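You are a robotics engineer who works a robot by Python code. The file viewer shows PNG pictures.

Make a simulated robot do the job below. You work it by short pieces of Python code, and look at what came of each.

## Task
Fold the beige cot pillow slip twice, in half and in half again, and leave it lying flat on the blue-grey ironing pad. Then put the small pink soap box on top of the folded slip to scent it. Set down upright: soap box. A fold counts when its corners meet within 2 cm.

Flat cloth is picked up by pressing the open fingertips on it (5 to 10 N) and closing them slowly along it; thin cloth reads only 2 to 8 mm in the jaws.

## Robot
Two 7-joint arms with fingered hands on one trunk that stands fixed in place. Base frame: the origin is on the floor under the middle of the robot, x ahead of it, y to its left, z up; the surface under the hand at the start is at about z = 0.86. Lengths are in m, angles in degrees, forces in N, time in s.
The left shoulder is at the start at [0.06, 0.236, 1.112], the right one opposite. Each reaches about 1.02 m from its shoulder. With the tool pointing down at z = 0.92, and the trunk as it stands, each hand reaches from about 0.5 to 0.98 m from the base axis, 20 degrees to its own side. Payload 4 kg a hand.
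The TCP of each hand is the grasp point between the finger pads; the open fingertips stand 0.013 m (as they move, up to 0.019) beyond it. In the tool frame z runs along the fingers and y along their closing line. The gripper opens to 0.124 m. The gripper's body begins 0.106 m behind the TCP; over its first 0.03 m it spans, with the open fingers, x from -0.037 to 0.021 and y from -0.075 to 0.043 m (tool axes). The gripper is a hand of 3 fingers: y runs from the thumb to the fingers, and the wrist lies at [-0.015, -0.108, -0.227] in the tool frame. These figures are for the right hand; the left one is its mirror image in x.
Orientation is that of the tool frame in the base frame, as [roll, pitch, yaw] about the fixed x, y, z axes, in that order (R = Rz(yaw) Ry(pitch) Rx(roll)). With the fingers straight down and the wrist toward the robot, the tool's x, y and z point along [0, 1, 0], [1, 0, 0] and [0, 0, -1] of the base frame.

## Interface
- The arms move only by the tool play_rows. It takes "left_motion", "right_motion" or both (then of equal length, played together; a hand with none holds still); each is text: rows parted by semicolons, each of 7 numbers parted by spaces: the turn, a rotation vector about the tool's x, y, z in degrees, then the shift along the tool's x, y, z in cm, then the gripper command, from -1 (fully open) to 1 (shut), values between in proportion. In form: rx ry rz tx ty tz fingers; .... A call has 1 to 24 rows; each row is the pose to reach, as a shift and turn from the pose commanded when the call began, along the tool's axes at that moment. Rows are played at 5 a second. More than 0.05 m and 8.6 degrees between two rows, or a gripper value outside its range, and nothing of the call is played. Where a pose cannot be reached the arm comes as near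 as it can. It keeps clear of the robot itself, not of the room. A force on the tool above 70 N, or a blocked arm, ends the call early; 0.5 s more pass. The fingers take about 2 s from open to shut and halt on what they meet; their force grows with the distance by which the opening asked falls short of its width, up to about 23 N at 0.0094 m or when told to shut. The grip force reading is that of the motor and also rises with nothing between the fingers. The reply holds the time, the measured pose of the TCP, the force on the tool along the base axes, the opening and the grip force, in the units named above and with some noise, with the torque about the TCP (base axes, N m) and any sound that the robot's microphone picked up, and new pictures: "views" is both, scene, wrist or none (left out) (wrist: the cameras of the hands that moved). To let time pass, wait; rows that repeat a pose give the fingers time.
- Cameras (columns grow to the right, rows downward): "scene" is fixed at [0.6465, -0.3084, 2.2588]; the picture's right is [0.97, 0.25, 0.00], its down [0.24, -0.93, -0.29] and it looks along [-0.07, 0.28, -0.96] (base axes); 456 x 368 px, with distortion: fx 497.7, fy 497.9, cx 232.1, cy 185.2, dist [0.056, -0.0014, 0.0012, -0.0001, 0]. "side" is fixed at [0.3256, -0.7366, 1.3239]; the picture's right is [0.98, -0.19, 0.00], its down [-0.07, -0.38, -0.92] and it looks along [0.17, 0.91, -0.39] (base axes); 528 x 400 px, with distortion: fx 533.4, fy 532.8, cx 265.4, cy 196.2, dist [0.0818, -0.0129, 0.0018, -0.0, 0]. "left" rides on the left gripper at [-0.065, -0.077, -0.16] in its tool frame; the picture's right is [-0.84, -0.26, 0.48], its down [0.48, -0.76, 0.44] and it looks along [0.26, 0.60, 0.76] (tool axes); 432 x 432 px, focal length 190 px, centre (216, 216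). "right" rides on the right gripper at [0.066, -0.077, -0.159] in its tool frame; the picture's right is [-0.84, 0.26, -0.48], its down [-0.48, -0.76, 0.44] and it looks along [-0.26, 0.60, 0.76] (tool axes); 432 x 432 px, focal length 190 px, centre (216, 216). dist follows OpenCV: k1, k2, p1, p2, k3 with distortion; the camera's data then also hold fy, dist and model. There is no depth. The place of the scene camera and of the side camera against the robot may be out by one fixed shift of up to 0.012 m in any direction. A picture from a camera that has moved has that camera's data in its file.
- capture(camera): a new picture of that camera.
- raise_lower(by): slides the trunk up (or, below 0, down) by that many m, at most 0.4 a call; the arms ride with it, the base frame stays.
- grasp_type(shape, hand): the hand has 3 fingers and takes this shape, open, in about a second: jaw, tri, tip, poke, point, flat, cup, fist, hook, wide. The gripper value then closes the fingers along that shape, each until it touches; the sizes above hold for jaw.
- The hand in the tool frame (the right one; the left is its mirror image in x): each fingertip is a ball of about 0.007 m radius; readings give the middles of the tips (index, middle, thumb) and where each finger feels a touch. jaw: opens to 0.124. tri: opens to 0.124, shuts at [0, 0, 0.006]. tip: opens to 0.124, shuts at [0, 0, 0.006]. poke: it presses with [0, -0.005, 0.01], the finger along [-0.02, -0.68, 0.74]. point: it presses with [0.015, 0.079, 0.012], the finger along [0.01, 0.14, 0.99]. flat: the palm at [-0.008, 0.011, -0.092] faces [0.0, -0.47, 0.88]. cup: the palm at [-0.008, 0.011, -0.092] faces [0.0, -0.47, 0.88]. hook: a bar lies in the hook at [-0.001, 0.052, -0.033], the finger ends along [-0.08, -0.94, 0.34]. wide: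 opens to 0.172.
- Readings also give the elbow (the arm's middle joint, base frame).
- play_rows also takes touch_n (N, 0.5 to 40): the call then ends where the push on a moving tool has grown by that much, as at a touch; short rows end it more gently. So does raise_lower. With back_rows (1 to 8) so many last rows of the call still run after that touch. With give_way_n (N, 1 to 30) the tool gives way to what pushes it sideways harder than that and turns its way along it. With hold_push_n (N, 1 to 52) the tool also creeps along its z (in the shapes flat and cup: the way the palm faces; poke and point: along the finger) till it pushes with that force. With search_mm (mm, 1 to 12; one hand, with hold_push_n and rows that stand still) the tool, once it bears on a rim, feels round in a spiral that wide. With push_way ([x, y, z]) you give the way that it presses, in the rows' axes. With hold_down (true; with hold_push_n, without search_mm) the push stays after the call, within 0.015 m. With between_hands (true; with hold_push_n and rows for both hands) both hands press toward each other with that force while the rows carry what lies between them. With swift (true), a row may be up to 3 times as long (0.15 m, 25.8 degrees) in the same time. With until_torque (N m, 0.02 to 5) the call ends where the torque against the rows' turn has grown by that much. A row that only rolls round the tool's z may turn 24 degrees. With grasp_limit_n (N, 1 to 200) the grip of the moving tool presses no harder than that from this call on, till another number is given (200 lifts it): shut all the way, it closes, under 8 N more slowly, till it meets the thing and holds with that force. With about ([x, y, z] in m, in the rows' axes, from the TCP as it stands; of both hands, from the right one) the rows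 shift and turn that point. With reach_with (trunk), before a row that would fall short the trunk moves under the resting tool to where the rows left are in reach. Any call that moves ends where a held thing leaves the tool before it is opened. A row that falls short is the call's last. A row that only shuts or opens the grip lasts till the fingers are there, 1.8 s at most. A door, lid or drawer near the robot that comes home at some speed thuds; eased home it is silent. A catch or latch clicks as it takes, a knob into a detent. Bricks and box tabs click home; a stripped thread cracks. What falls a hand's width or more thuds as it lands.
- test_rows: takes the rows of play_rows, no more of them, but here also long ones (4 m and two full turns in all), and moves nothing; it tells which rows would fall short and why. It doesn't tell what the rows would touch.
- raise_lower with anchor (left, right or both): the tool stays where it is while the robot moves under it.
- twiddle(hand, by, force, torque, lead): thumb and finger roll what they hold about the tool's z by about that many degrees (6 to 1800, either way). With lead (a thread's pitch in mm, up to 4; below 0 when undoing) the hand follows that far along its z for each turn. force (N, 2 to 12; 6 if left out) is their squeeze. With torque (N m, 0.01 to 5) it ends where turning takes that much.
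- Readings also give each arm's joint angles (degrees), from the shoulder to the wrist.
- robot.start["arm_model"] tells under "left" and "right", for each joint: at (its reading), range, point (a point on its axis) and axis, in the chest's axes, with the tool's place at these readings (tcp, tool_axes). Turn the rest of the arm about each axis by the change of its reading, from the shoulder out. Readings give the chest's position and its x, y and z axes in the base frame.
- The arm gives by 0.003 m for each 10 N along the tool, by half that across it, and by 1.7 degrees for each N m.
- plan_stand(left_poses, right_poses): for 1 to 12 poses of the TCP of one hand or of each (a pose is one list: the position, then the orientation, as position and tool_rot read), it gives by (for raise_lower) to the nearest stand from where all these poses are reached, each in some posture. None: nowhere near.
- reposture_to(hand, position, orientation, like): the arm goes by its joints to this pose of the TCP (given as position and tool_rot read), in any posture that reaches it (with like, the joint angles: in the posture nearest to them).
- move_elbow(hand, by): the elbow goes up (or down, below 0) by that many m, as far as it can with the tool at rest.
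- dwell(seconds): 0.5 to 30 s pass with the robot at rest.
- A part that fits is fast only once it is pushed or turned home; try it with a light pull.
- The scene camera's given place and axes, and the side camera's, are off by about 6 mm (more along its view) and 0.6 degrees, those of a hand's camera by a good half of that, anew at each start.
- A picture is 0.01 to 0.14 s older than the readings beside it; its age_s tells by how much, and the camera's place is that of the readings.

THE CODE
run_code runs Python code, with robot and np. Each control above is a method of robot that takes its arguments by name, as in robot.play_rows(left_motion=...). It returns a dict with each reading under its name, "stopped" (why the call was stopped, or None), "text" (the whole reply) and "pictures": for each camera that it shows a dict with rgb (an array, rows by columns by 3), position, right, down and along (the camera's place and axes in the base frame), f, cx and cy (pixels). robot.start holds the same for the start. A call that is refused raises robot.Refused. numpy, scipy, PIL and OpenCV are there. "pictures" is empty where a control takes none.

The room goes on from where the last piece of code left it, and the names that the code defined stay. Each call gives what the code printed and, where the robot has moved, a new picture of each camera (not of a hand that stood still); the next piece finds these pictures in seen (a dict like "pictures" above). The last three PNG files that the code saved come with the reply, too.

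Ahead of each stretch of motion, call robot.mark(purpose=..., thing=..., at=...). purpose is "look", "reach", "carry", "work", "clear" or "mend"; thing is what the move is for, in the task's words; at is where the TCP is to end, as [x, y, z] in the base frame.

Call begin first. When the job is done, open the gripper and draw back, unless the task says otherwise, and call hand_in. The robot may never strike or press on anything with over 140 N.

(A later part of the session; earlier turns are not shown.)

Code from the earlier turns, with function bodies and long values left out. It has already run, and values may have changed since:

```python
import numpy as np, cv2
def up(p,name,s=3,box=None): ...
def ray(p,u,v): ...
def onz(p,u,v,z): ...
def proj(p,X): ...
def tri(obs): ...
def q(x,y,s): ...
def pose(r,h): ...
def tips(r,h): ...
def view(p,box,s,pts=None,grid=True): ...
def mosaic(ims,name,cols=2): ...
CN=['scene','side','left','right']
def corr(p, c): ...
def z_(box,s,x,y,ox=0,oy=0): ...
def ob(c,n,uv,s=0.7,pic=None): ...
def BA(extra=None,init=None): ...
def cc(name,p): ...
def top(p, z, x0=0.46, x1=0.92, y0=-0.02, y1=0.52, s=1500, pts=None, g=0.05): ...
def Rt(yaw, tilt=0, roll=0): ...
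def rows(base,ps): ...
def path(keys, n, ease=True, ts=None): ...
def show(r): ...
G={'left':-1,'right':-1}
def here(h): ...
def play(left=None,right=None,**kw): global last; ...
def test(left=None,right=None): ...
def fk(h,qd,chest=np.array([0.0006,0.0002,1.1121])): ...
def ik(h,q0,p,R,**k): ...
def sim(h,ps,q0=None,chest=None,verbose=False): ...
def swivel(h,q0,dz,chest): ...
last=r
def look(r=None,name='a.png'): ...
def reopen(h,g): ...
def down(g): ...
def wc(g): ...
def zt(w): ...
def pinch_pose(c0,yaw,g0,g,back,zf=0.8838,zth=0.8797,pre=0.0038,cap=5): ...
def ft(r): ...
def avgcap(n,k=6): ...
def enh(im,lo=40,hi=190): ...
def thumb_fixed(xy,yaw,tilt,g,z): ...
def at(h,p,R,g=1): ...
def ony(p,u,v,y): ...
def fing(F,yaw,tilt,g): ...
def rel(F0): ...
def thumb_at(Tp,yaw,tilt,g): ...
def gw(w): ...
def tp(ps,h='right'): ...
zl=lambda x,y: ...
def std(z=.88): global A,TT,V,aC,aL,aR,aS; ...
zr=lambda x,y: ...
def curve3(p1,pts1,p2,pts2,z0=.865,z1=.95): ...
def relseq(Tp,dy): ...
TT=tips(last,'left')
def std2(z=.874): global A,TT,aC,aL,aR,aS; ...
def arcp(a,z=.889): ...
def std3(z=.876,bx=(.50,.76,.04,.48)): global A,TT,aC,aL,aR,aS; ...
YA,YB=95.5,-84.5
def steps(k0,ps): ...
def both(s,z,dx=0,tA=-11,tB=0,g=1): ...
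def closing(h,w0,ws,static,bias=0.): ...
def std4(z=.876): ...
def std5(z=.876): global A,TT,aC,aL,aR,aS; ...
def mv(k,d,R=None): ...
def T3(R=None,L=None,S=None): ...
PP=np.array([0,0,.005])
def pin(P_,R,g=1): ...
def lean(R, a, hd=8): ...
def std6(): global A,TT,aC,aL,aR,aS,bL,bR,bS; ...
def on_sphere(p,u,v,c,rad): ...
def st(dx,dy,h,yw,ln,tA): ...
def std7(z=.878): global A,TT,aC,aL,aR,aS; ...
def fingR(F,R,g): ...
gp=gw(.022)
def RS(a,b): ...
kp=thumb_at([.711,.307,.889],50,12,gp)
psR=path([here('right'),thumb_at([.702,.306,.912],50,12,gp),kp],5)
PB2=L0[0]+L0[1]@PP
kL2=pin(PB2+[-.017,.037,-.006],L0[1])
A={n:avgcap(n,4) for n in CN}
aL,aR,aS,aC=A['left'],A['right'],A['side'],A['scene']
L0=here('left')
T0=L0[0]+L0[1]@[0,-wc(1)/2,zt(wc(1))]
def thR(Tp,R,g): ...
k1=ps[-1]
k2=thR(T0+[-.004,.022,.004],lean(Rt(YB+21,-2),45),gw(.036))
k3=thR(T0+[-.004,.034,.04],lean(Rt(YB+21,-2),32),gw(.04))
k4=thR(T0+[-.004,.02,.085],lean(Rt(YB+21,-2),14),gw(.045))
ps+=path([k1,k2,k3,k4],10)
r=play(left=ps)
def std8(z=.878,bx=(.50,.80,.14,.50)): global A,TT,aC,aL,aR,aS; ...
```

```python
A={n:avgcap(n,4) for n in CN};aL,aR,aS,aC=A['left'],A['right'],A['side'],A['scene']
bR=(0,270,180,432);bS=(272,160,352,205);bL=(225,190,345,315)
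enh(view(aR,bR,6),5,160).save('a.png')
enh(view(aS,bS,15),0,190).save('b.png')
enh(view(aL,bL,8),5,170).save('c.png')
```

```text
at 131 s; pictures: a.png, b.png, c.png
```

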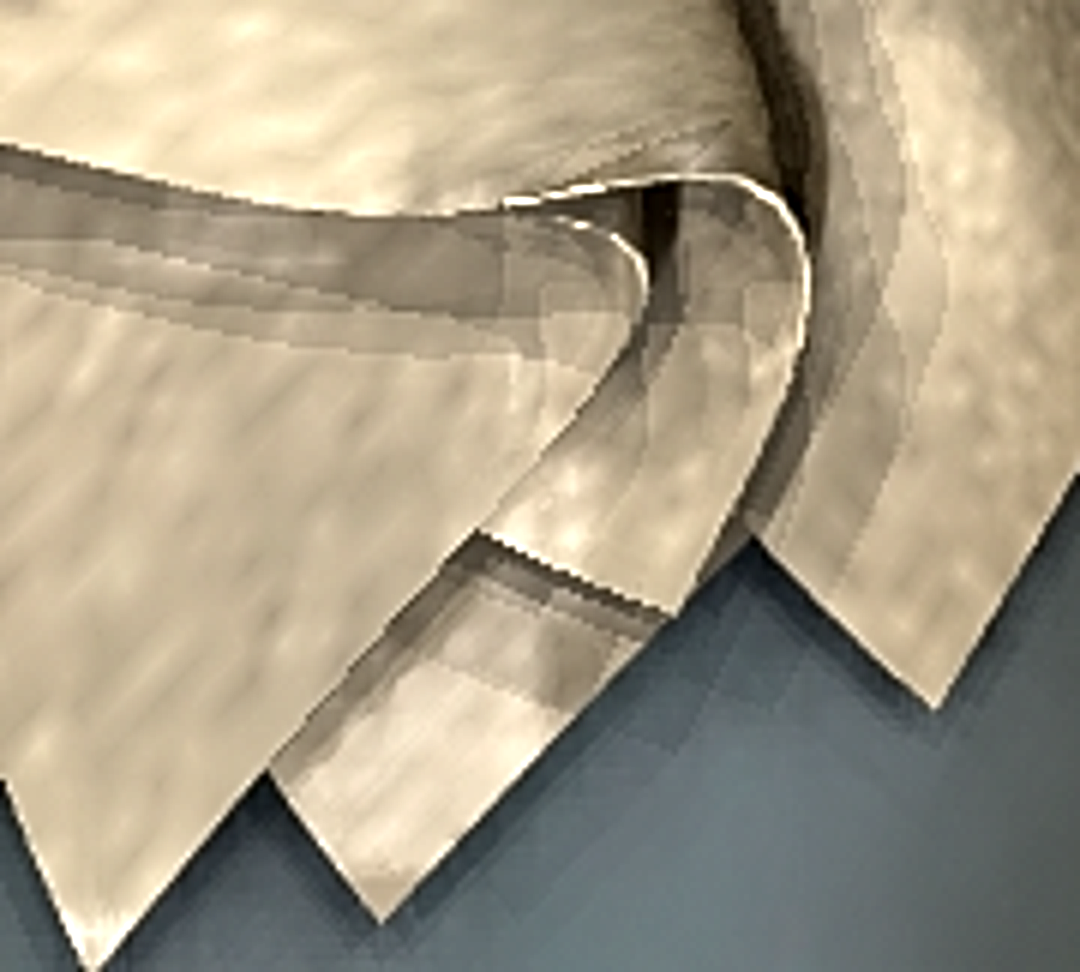

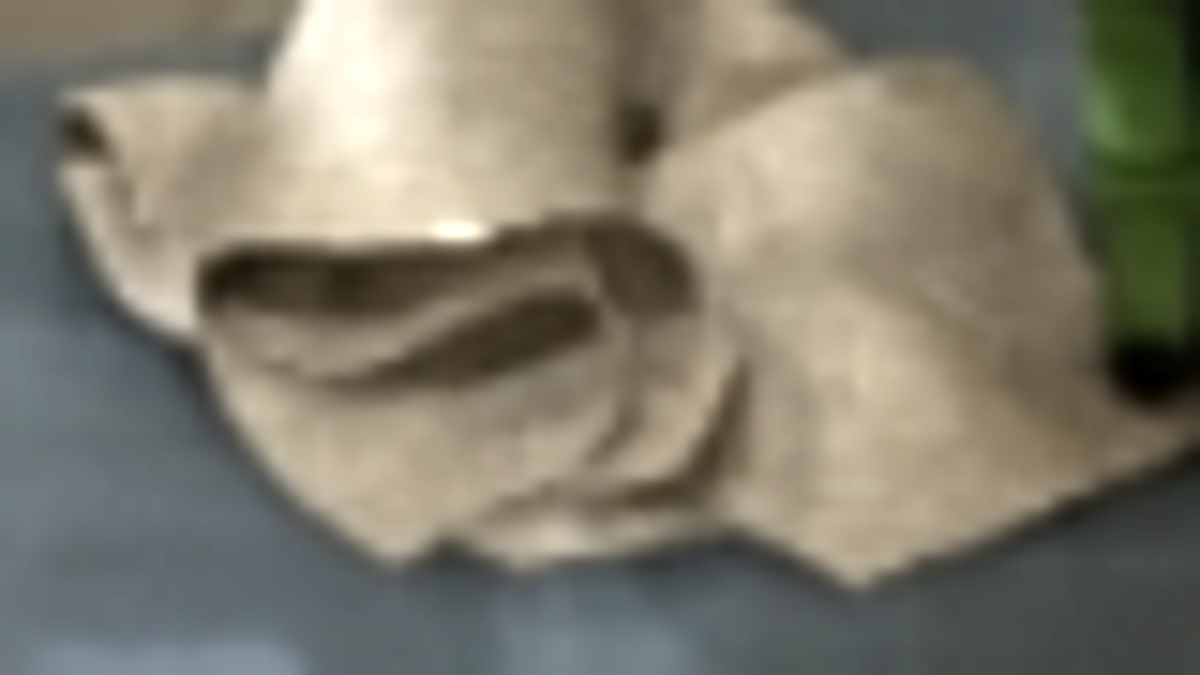

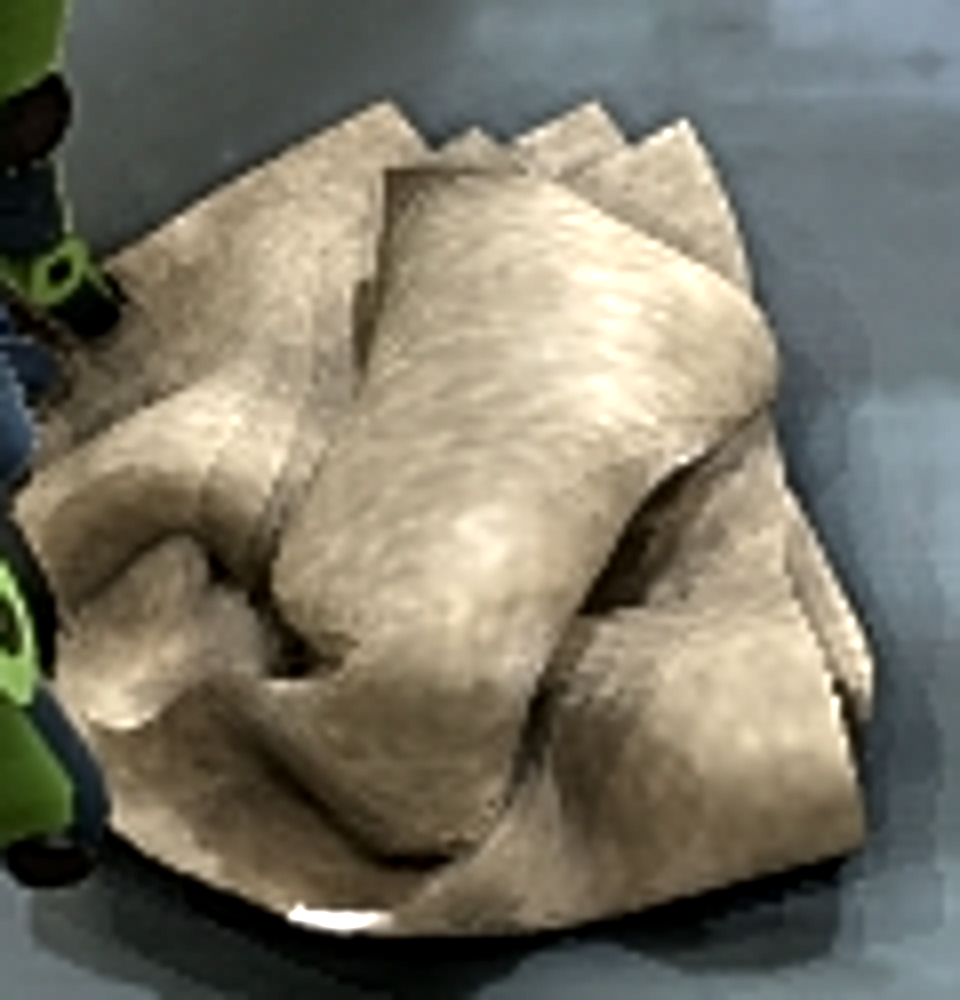

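```python
def T3(R=None,L=None,S=None):
    o=[]
    if R:o.append((aR,*z_(bR,6,*R)))
    if L:o.append((aL,*z_(bL,8,*L)))
    if S:o.append((aS,*z_(bS,15,*S)))
    return tri(o)
print('FR',T3((92,975),(685,118),(395,572)))
print('FL',T3((380,923),(597,101),(520,572)))
print('NR',T3((675,616),(475,128)),T3((675,616),None,(655,485)))
print('NL',T3((935,711),(387,101),(860,588)))
Ne=[(675,616),(730,520),(780,410),(808,310),(800,230),(750,183),(680,180),(520,203),(380,215),(200,195),(0,143)]
Ns=[(650,487),(700,435),(738,360),(725,310),(690,255),(640,220),(590,213),(470,233),(350,240),(240,245),(198,280)]
print('N edge');curve3(aR,[z_(bR,6,*u) for u in Ne],aS,[z_(bS,15,*u) for u in Ns])
Fe=[(92,975),(270,770),(475,533),(570,425),(640,320),(645,270),(600,232),(540,215)]
Fs=[(395,572),(450,530),(540,480),(600,440),(622,380),(615,320),(590,290),(540,290),(450,325),(360,375),(280,380),(215,335),(198,280)]
print('F edge');curve3(aR,[z_(bR,6,*u) for u in Fe],aS,[z_(bS,15,*u) for u in Fs])
print('tip',T3(None,(775,365),(198,285)))
print('N long edge',[onz(aR,*z_(bR,6,480,532),z).round(3) for z in(.875,.88,.885)])
```

```text
FR (array([0.5854, 0.2673, 0.8711]), [0.001, 0.0018, 0.0008])
FL (array([0.602 , 0.2604, 0.8725]), [0.0009, 0.0019, 0.001])
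NR (array([0.6259, 0.2702, 0.8795]), [0.0016, 0.0016]) (array([0.6236, 0.2701, 0.8801]), [0.0005, 0.0005])
NL (array([0.6484, 0.2499, 0.8707]), [0.0011, 0.0018, 0.0009])
N edge
[0.6239 0.2701 0.8815] 0.06
[0.6225 0.2751 0.9175] 0.05
[0.6351 0.2825 0.887 ] 0.07
[0.6357 0.2889 0.902 ] 0.01
[0.6373 0.2967 0.9   ] 0.02
[0.6412 0.309  0.8715] 0.04
[0.6258 0.3033 0.9085] 0.08
[0.6136 0.3058 0.9075] 0.05
[0.6042 0.3088 0.9055] 0.09
[0.5932 0.3152 0.903 ] 0.06
[0.5817 0.3245 0.8995] 0.05
F edge
[0.5874 0.2687 0.905 ] 0.06
[0.5958 0.2743 0.906 ] 0.04
[0.6101 0.2846 0.876 ] 0.01
[0.6185 0.2901 0.878 ] 0.01
[0.6228 0.2945 0.8965] 0.02
[0.6263 0.3011 0.8835] 0.03
[0.625  0.3093 0.8705] 0.04
[0.6163 0.3069 0.8965] 0.09
tip (array([0.573 , 0.3402, 0.8876]), [0.001, 0.001])
N long edge [array([0.611, 0.285, 0.875]), array([0.61 , 0.284, 0.88 ]), array([0.61 , 0.284, 0.885])]
at 131 s; pictures: none, as the robot has not moved
```

```python
R0_=here('right');T0=R0_[0]+R0_[1]@[0,-wc(gp)/2,zt(wc(gp))];print(T0)
k1=thumb_at(T0+[-.012,-.010,0],47,9,gw(.052))
k2=thumb_at(T0+[-.024,-.019,0],44,-1.5,gw(.062))
psR=path([R0_,k1,k2],8,ts=[0,.55,1])
print(tp(k2).round(4),steps(R0_,psR))
test(right=psR+[thumb_at(T0+[-.024,-.019,0],44,-11,1)])
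# left hand waits where it will take a hanging corner from
def Rzy(z,y):
    z=np.array(z,float);z/=np.linalg.norm(z);y=np.array(y,float);y-=z*(y@z);y/=np.linalg.norm(y)
    return np.stack([np.cross(y,z),y,z],1)
Lw=(np.array([.52,.33,1.06]),Rt(-100,0,55),gw(.06))
print(Lw[1].round(2))
test(left=[Lw,(np.array([.60,.27,1.10]),Rt(-105,0,80),gw(.06))])
```

```text
[0.7132 0.308  0.8823]
[[0.7282 0.3378 0.8824]
 [0.74   0.3256 0.8824]
 [0.6892 0.289  0.8823]] (np.float64(0.0033), np.float64(3.6))
every row is in reach
right fingertips at the last pose, as now bent (base frame): [[0.696, 0.308, 0.881], [0.708, 0.296, 0.88], [0.685, 0.286, 0.882]]
[[ 0.56 -0.17  0.81]
 [-0.1  -0.98 -0.14]
 [ 0.82  0.   -0.57]]
every row is in reach
left fingertips at the last pose, as now bent (base frame): [[0.596, 0.247, 1.089], [0.599, 0.246, 1.106], [0.613, 0.289, 1.097]]
at 131 s; pictures: scene, side
```

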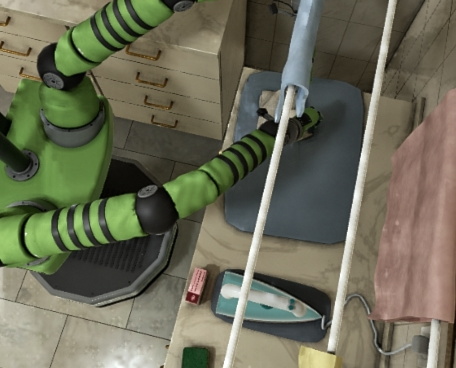

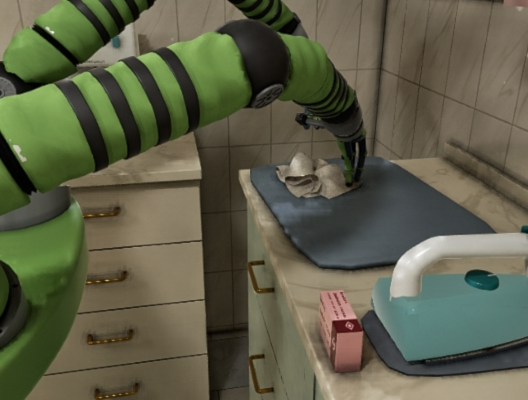

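```python
robot.mark(purpose='mend',thing='pillow slip',at=list(map(float,k2[0])))
r=play(right=psR)
std8()
mosaic([enh(view(aR,(60,150,300,400),3),10,170),enh(view(aL,(190,170,340,326),4.8),10,190)],'b.png')
```

```text
t 133.5 stopped None
left [0.6583, 0.4325, 0.9878] [168.5, 4.4, 25.8] F [-0.3, 0.1, 0.2] w 0.0297 gf 0.0 
    tips [[-0.0083, 0.022, 0.0053], [0.0094, 0.0226, 0.005], [-0.0005, -0.023, 0.0077]] q [3.0, 43.5, -43.1, 74.7, -120.5, -81.8, 61.1] elb [0.3536, 0.3684, 1.3506]
right [0.712, 0.3119, 0.8861] [-177.9, -0.2, 134.0] F [-0.7, -0.8, 0.6] w 0.0492 gf 0.1 
    tips [[0.0084, 0.0312, 0.0056], [-0.0086, 0.0305, 0.0051], [-0.0003, -0.0347, 0.0064]] q [-26.5, 85.2, 31.9, 40.3, -58.9, 42.6, 15.0] elb [0.4093, -0.0505, 1.1803]
[[0.6606 0.4085 0.9876]
 [0.6768 0.4157 0.9867]
 [0.6479 0.4508 0.9757]
 [0.7284 0.3395 0.8794]
 [0.7397 0.3268 0.8799]
 [0.6871 0.2874 0.881 ]]
at 134 s; pictures: scene, right, side, a.png, c.png, b.png
```

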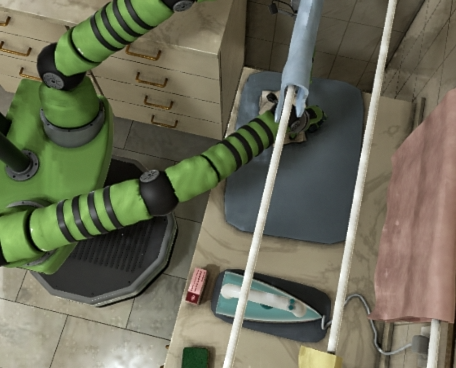

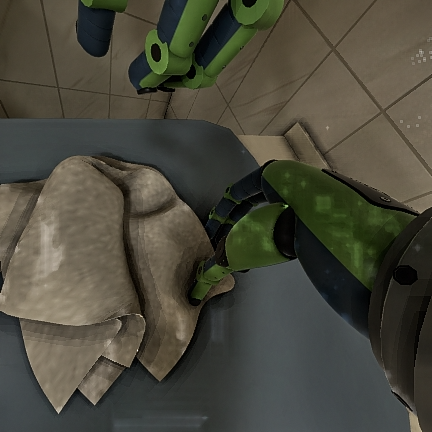

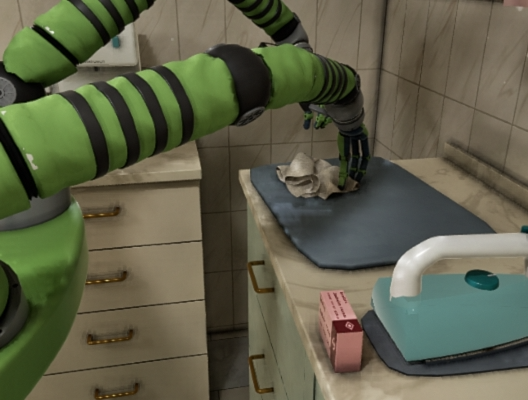

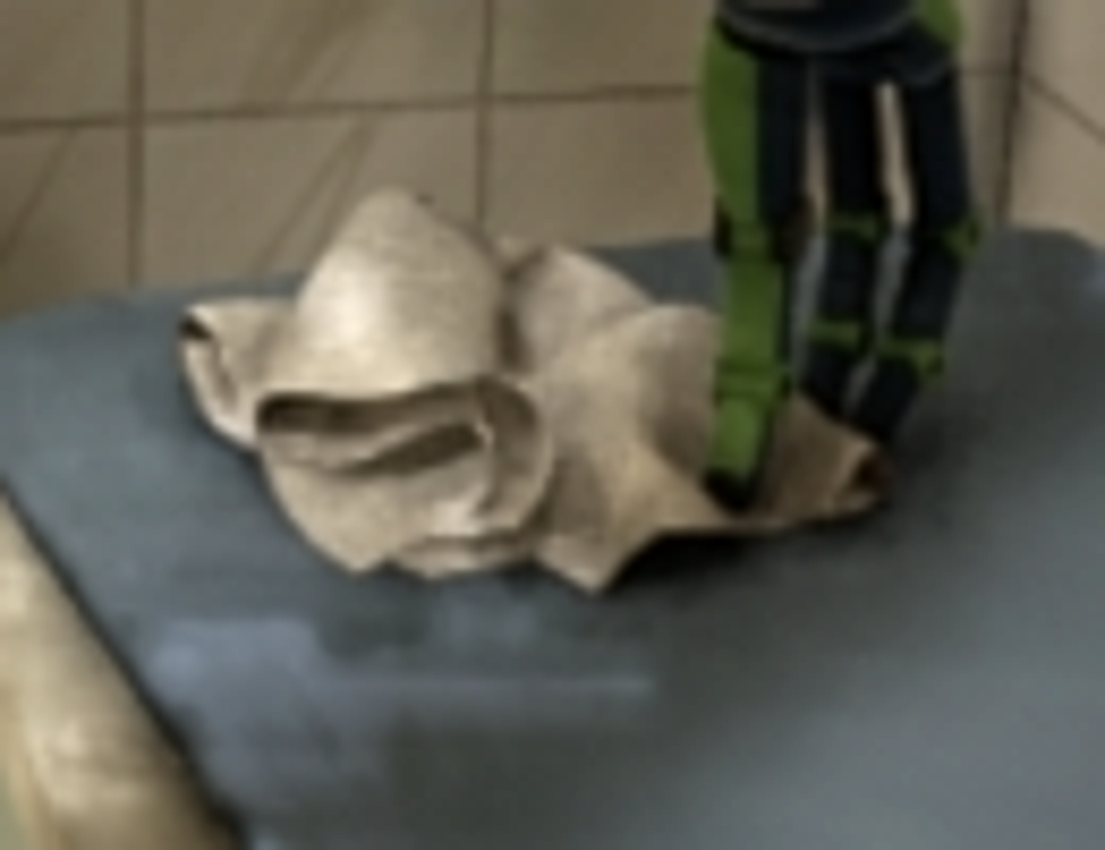

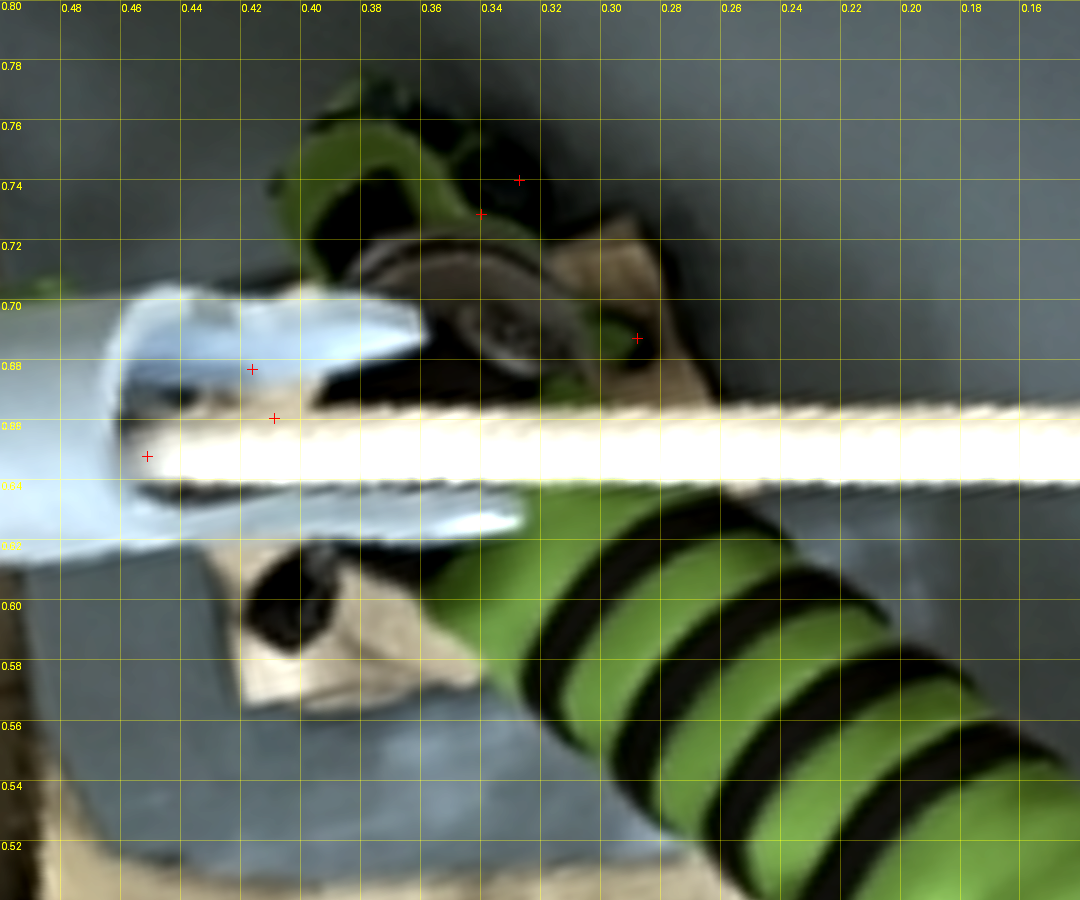

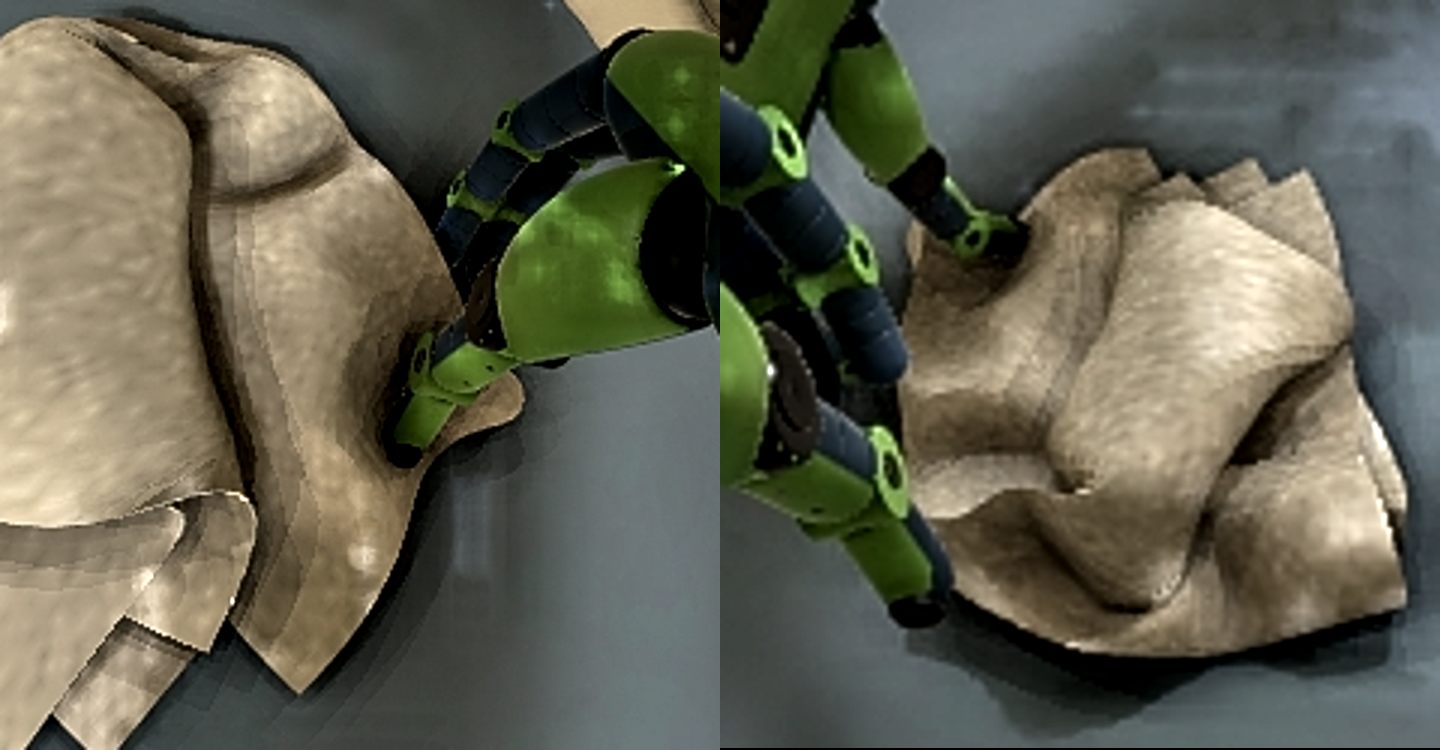

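```python
A={n:avgcap(n,4) for n in CN};aL,aR,aS,aC=A['left'],A['right'],A['side'],A['scene']
bR=(120,255,250,395);bS=(312,165,367,205);bL=(250,190,300,240)
enh(view(aR,bR,7),5,140).save('a.png')
enh(view(aS,bS,20),0,170).save('b.png')
enh(view(aL,bL,18),5,150).save('c.png')
```

```text
at 134 s; pictures: a.png, b.png, c.png
```

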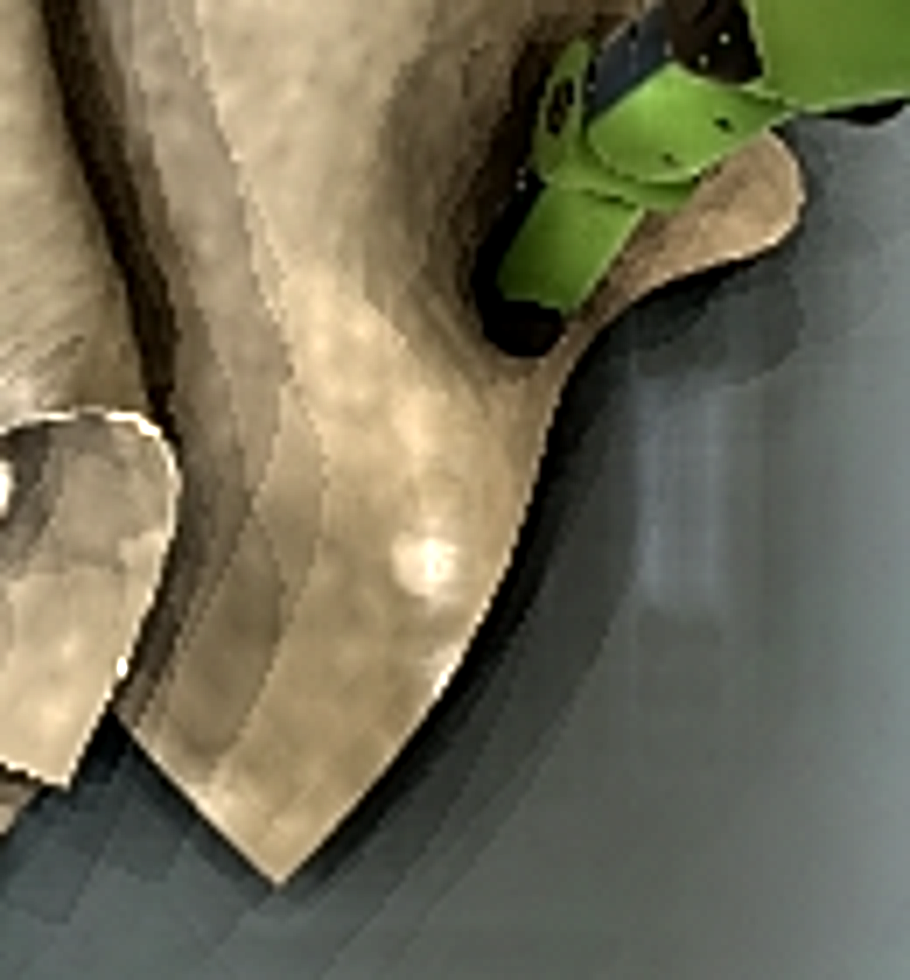

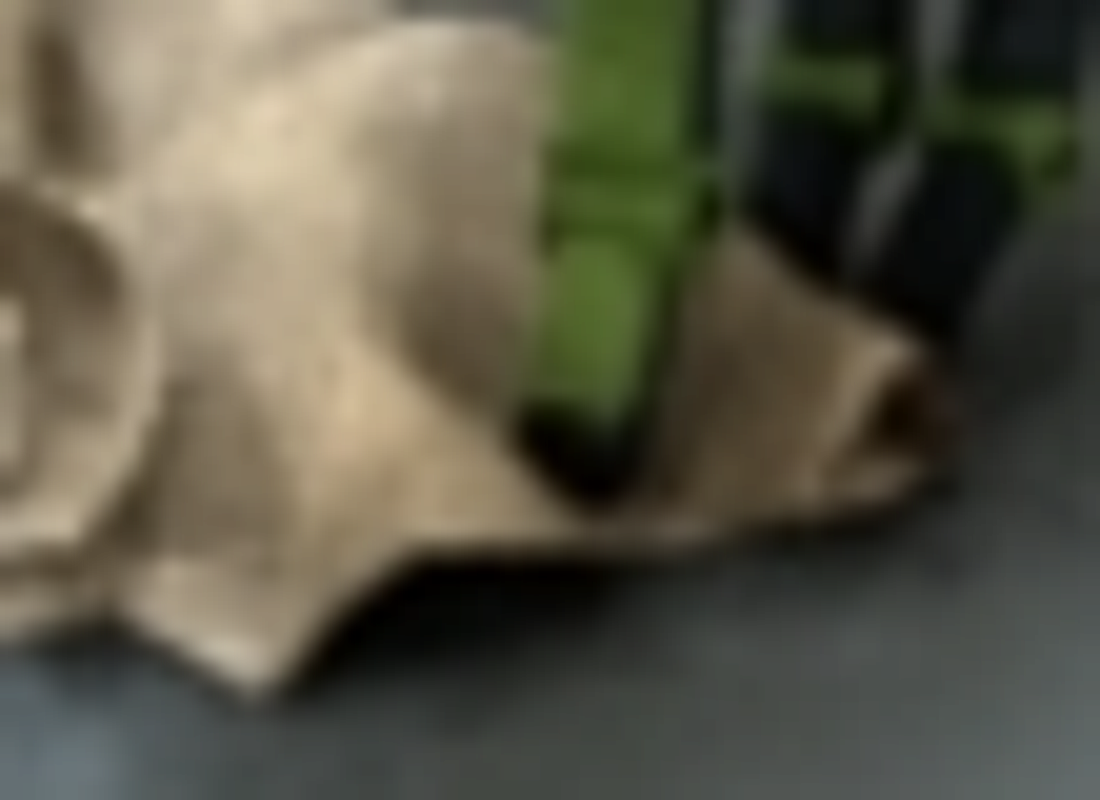

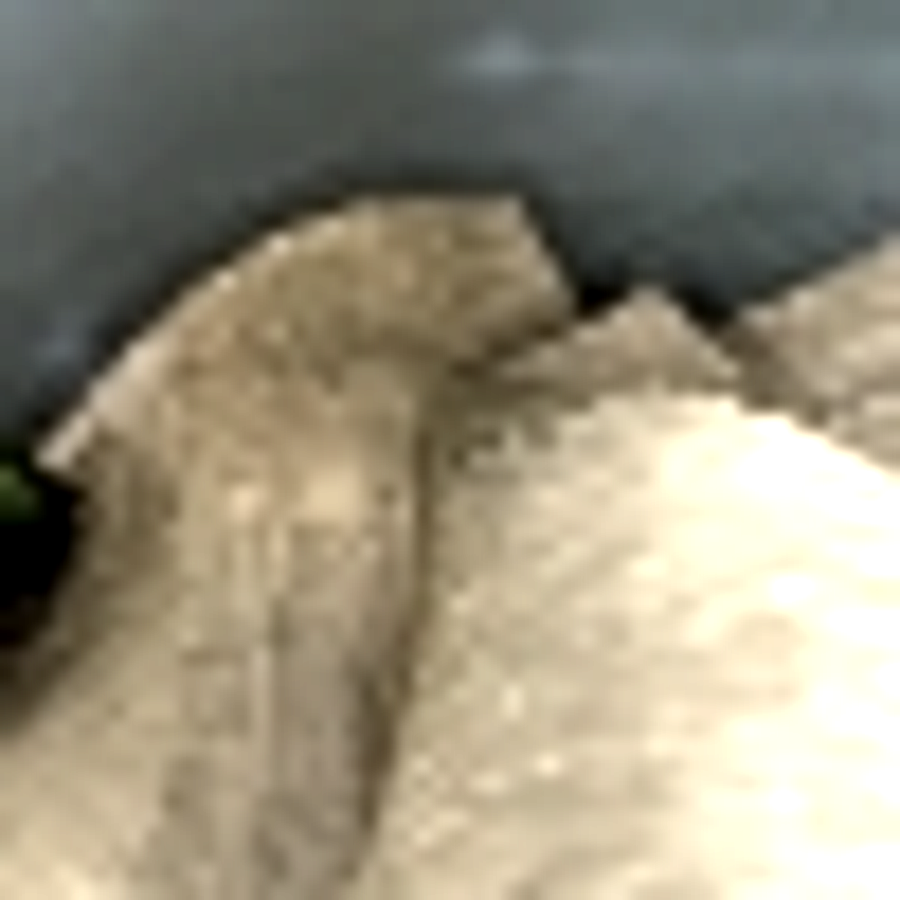

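```python
Es=[(255,703),(310,645),(355,595),(410,552),(480,548),(600,548),(700,545),(820,515)]
Er=[(278,886),(350,810),(430,715),(495,600),(535,480),(560,390),(620,315),(700,272)]
El=[(518,202),(400,198),(330,212),(230,265),(130,350),(40,455)]
print('NL',tri([(aR,*z_(bR,7,278,886)),(aS,*z_(bS,20,255,703)),(aL,*z_(bL,18,518,202))]))
print('R vs S');curve3(aR,[z_(bR,7,*u) for u in Er],aS,[z_(bS,20,*u) for u in Es],.865,.90)
print('L vs S');curve3(aL,[z_(bL,18,*u) for u in El],aS,[z_(bS,20,*u) for u in Es],.865,.90)
print('R vs L');curve3(aR,[z_(bR,7,*u) for u in Er[:6]],aL,[z_(bL,18,*u) for u in El],.865,.90)
```

```text
NL (array([0.6383, 0.2484, 0.8707]), [0.0005, 0.0014, 0.0018])
R vs S
[0.6379 0.2487 0.871 ] 0.05
[0.6458 0.2522 0.8765] 0.08
[0.6553 0.2568 0.882 ] 0.02
[0.6667 0.262  0.88  ] 0.01
[0.6776 0.2696 0.876 ] 0.02
[0.6863 0.2763 0.8725] 0.07
[0.6989 0.2802 0.871 ] 0.02
[0.7113 0.2801 0.874 ] 0.8
L vs S
[0.6397 0.249  0.8725] 0.01
[0.6495 0.2533 0.88  ] 0.01
[0.6558 0.2562 0.8825] 0.1
[0.6663 0.2603 0.881 ] 0.12
[0.6776 0.2667 0.877 ] 0.1
[0.6879 0.2759 0.8725] 0.12
R vs L
[0.6376 0.2496 0.8735] 1.08
[0.6455 0.2529 0.8785] 0.03
[0.655  0.2573 0.8835] 0.04
[0.6657 0.263  0.8835] 0.01
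[0.6757 0.2708 0.8815] 0.03
[0.6847 0.2771 0.8765] 0.03
at 134 s; pictures: none, as the robot has not moved
```

```python
R0_=here('right');T0=R0_[0]+R0_[1]@[0,-wc(G['right'])/2,zt(wc(G['right']))];print(T0)
k1=thumb_at(T0+[-.012,-.006,-.0008],46,6,gw(.062))
psR=path([R0_,k1],5)
robot.mark(purpose='mend',thing='pillow slip',at=list(map(float,k1[0])))
r=play(right=psR)
def arch():
    global A,aL,aR,aS,aC
    A={n:avgcap(n,4) for n in CN};aL,aR,aS,aC=A['left'],A['right'],A['side'],A['scene']
    enh(view(aR,bR,7),5,140).save('a.png');enh(view(aS,bS,20),0,170).save('b.png');enh(view(aL,bL,18),5,150).save('c.png')
arch()
```

```text
[0.6892 0.289  0.8823]
t 135.3 stopped None
left [0.6584, 0.4324, 0.9877] [168.7, 4.4, 25.7] F [-0.1, 0.0, -0.5] w 0.0297 gf 0.1 
    tips [[-0.0083, 0.022, 0.0053], [0.0094, 0.0226, 0.005], [-0.0005, -0.023, 0.0077]] q [3.1, 43.5, -43.0, 74.7, -120.5, -81.8, 61.2] elb [0.3526, 0.3667, 1.348]
right [0.6963, 0.3045, 0.8913] [174.3, -0.2, 135.8] F [1.7, 1.0, 3.4] w 0.0461 gf 0.0 
    tips [[0.0084, 0.0312, 0.0056], [-0.0086, 0.0305, 0.0051], [0.0007, -0.0312, 0.0069]] q [-24.4, 75.9, 24.4, 60.3, -66.3, 25.8, 29.7] elb [0.4128, -0.0927, 1.2283]
at 135 s; pictures: scene, right, side, a.png, b.png, c.png
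```

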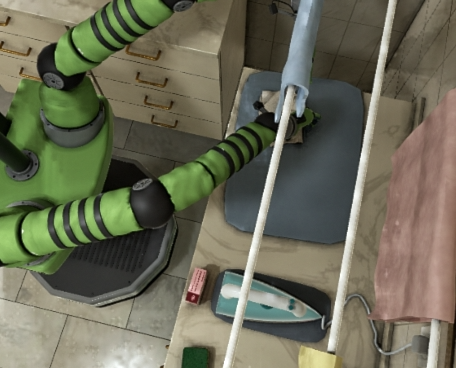

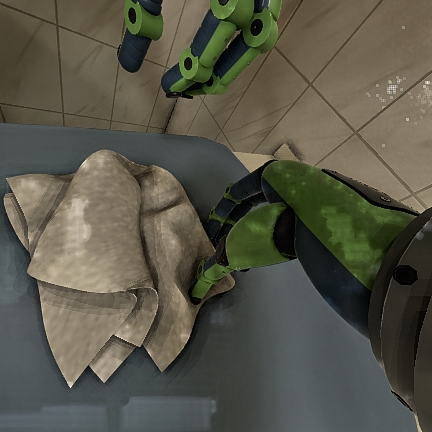

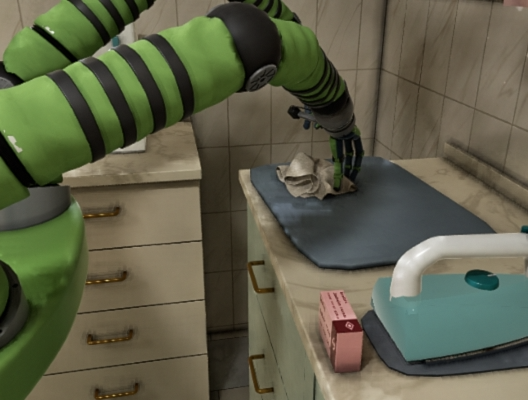

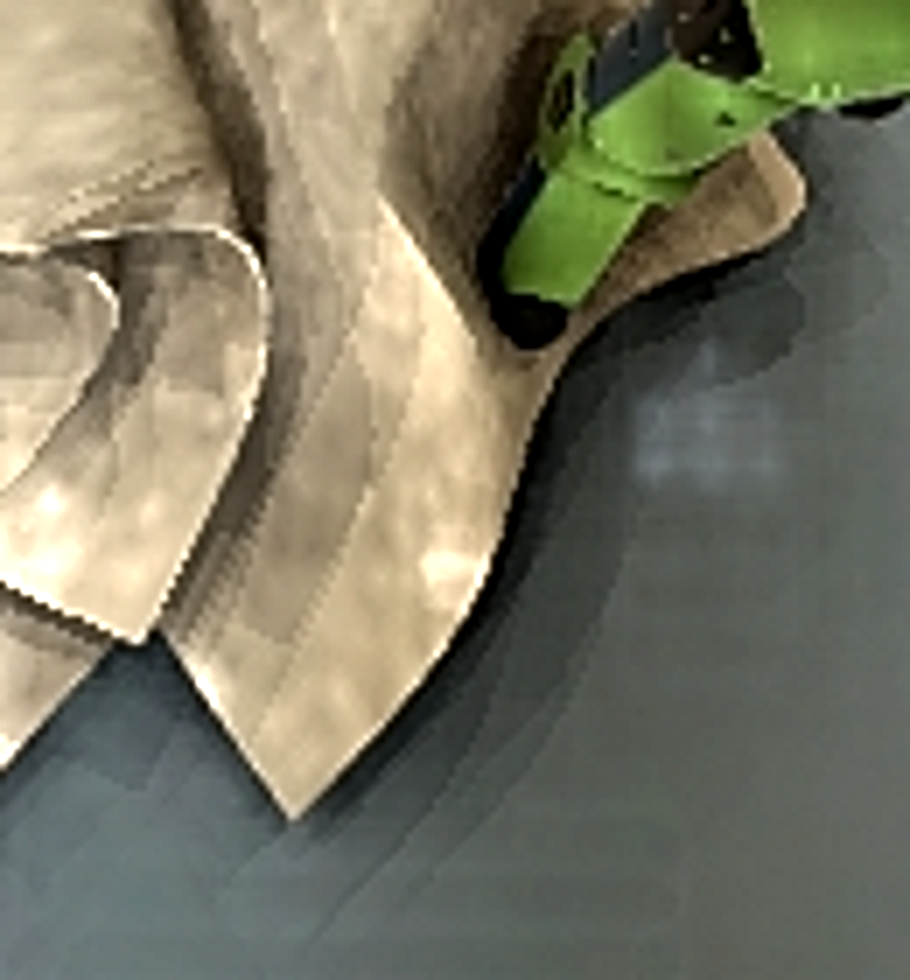

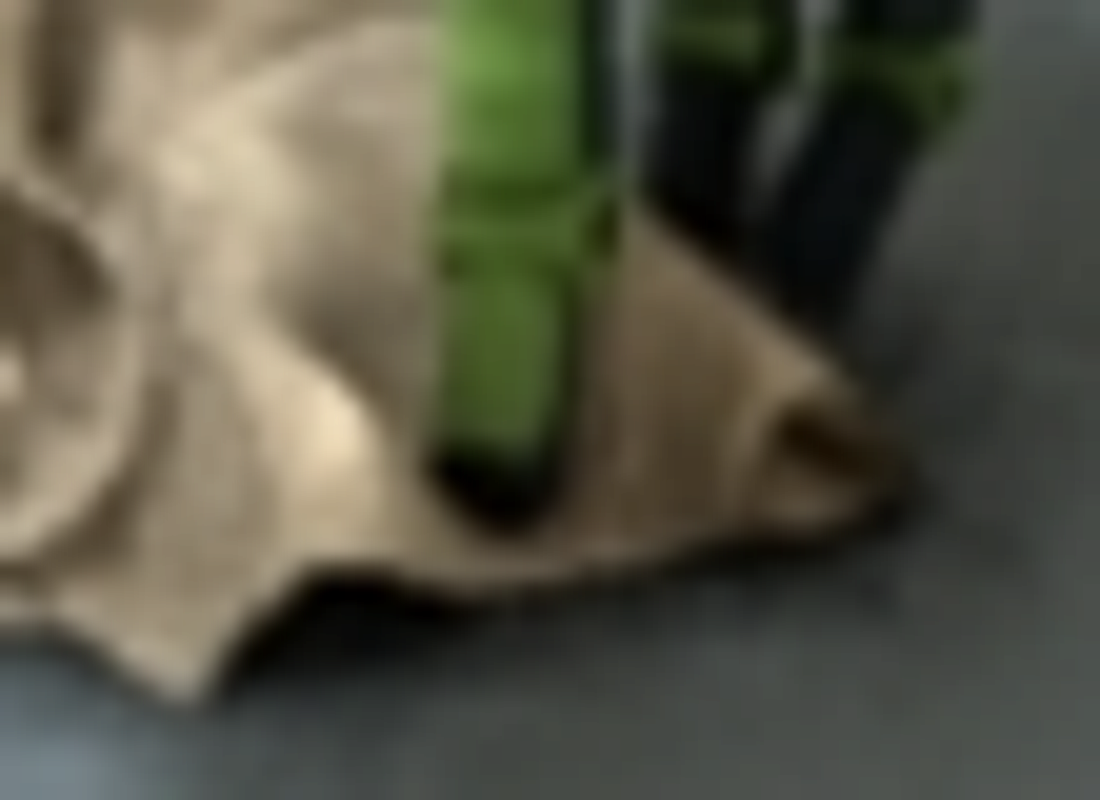

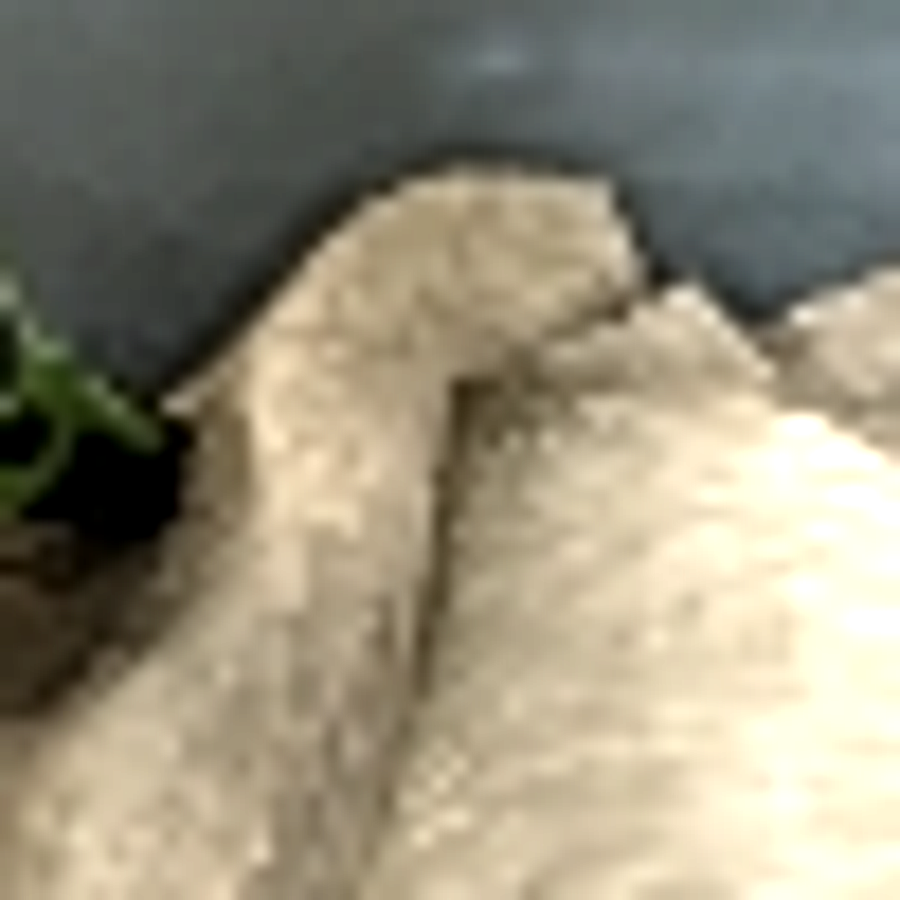

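```python
print(tips(last,'right'))
R0_=here('right');T0=R0_[0]+R0_[1]@[0,-wc(G['right'])/2,zt(wc(G['right']))];print(T0)
ps=[thumb_at(T0+[0,0,.0005],46,2,gw(.066)),thumb_at(T0+[0,0,.001],46,-2.2,gw(.066))]
for w in np.linspace(.066,.0145,13)[1:]:
    tl=-np.degrees(np.arcsin((zt(w)-.005+.001)/w))
    ps.append(thumb_at(T0+[0,0,.001],46,tl,gw(w)))
ps+=[ps[-1]]*2
print(tp(ps[1]).round(4),tp(ps[-1]).round(4),steps(R0_,ps))
robot.mark(purpose='mend',thing='pillow slip',at=list(map(float,ps[-1][0])))
r=play(right=ps)
std8()
mosaic([enh(view(aR,(60,150,300,400),3),10,170),enh(view(aL,(190,170,340,326),4.8),10,190)],'b.png')
```

```text
[[0.7123 0.333  0.8889]
 [0.724  0.3206 0.8892]
 [0.6746 0.2832 0.8813]]
[0.6772 0.283  0.8815]
[[0.7173 0.336  0.8815]
 [0.7295 0.3242 0.8815]
 [0.6772 0.283  0.8825]] [[0.6816 0.299  0.8815]
 [0.6938 0.2872 0.8815]
 [0.6772 0.283  0.8825]] (np.float64(0.0032), np.float64(4.2))
t 139.0 stopped None
left [0.6584, 0.4324, 0.9878] [168.7, 4.3, 25.9] F [0.5, 0.7, 0.2] w 0.0297 gf 0.1 
    tips [[-0.0083, 0.022, 0.0053], [0.0094, 0.0226, 0.005], [-0.0005, -0.023, 0.0077]] q [3.0, 43.5, -43.1, 74.7, -120.5, -81.8, 61.2] elb [0.3518, 0.3668, 1.3488]
right [0.6824, 0.2903, 0.8865] [-168.0, 0.0, 135.9] F [0.7, 0.1, 2.1] w 0.0012 gf 23.2 
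    tips [[0.0091, 0.0092, 0.004], [-0.0073, 0.0111, 0.0046], [0.0004, -0.0054, 0.0066]] q [-27.8, 86.2, 33.2, 35.9, -54.4, 54.8, 8.6] elb [0.404, -0.0387, 1.1751]
[[0.6608 0.4084 0.9875]
 [0.6769 0.4157 0.9866]
 [0.6479 0.4507 0.9758]
 [0.6815 0.3025 0.8807]
 [0.6945 0.2923 0.8797]
 [0.6775 0.2858 0.8812]]
at 139 s; pictures: scene, right, side, a.png, c.png, b.png
```

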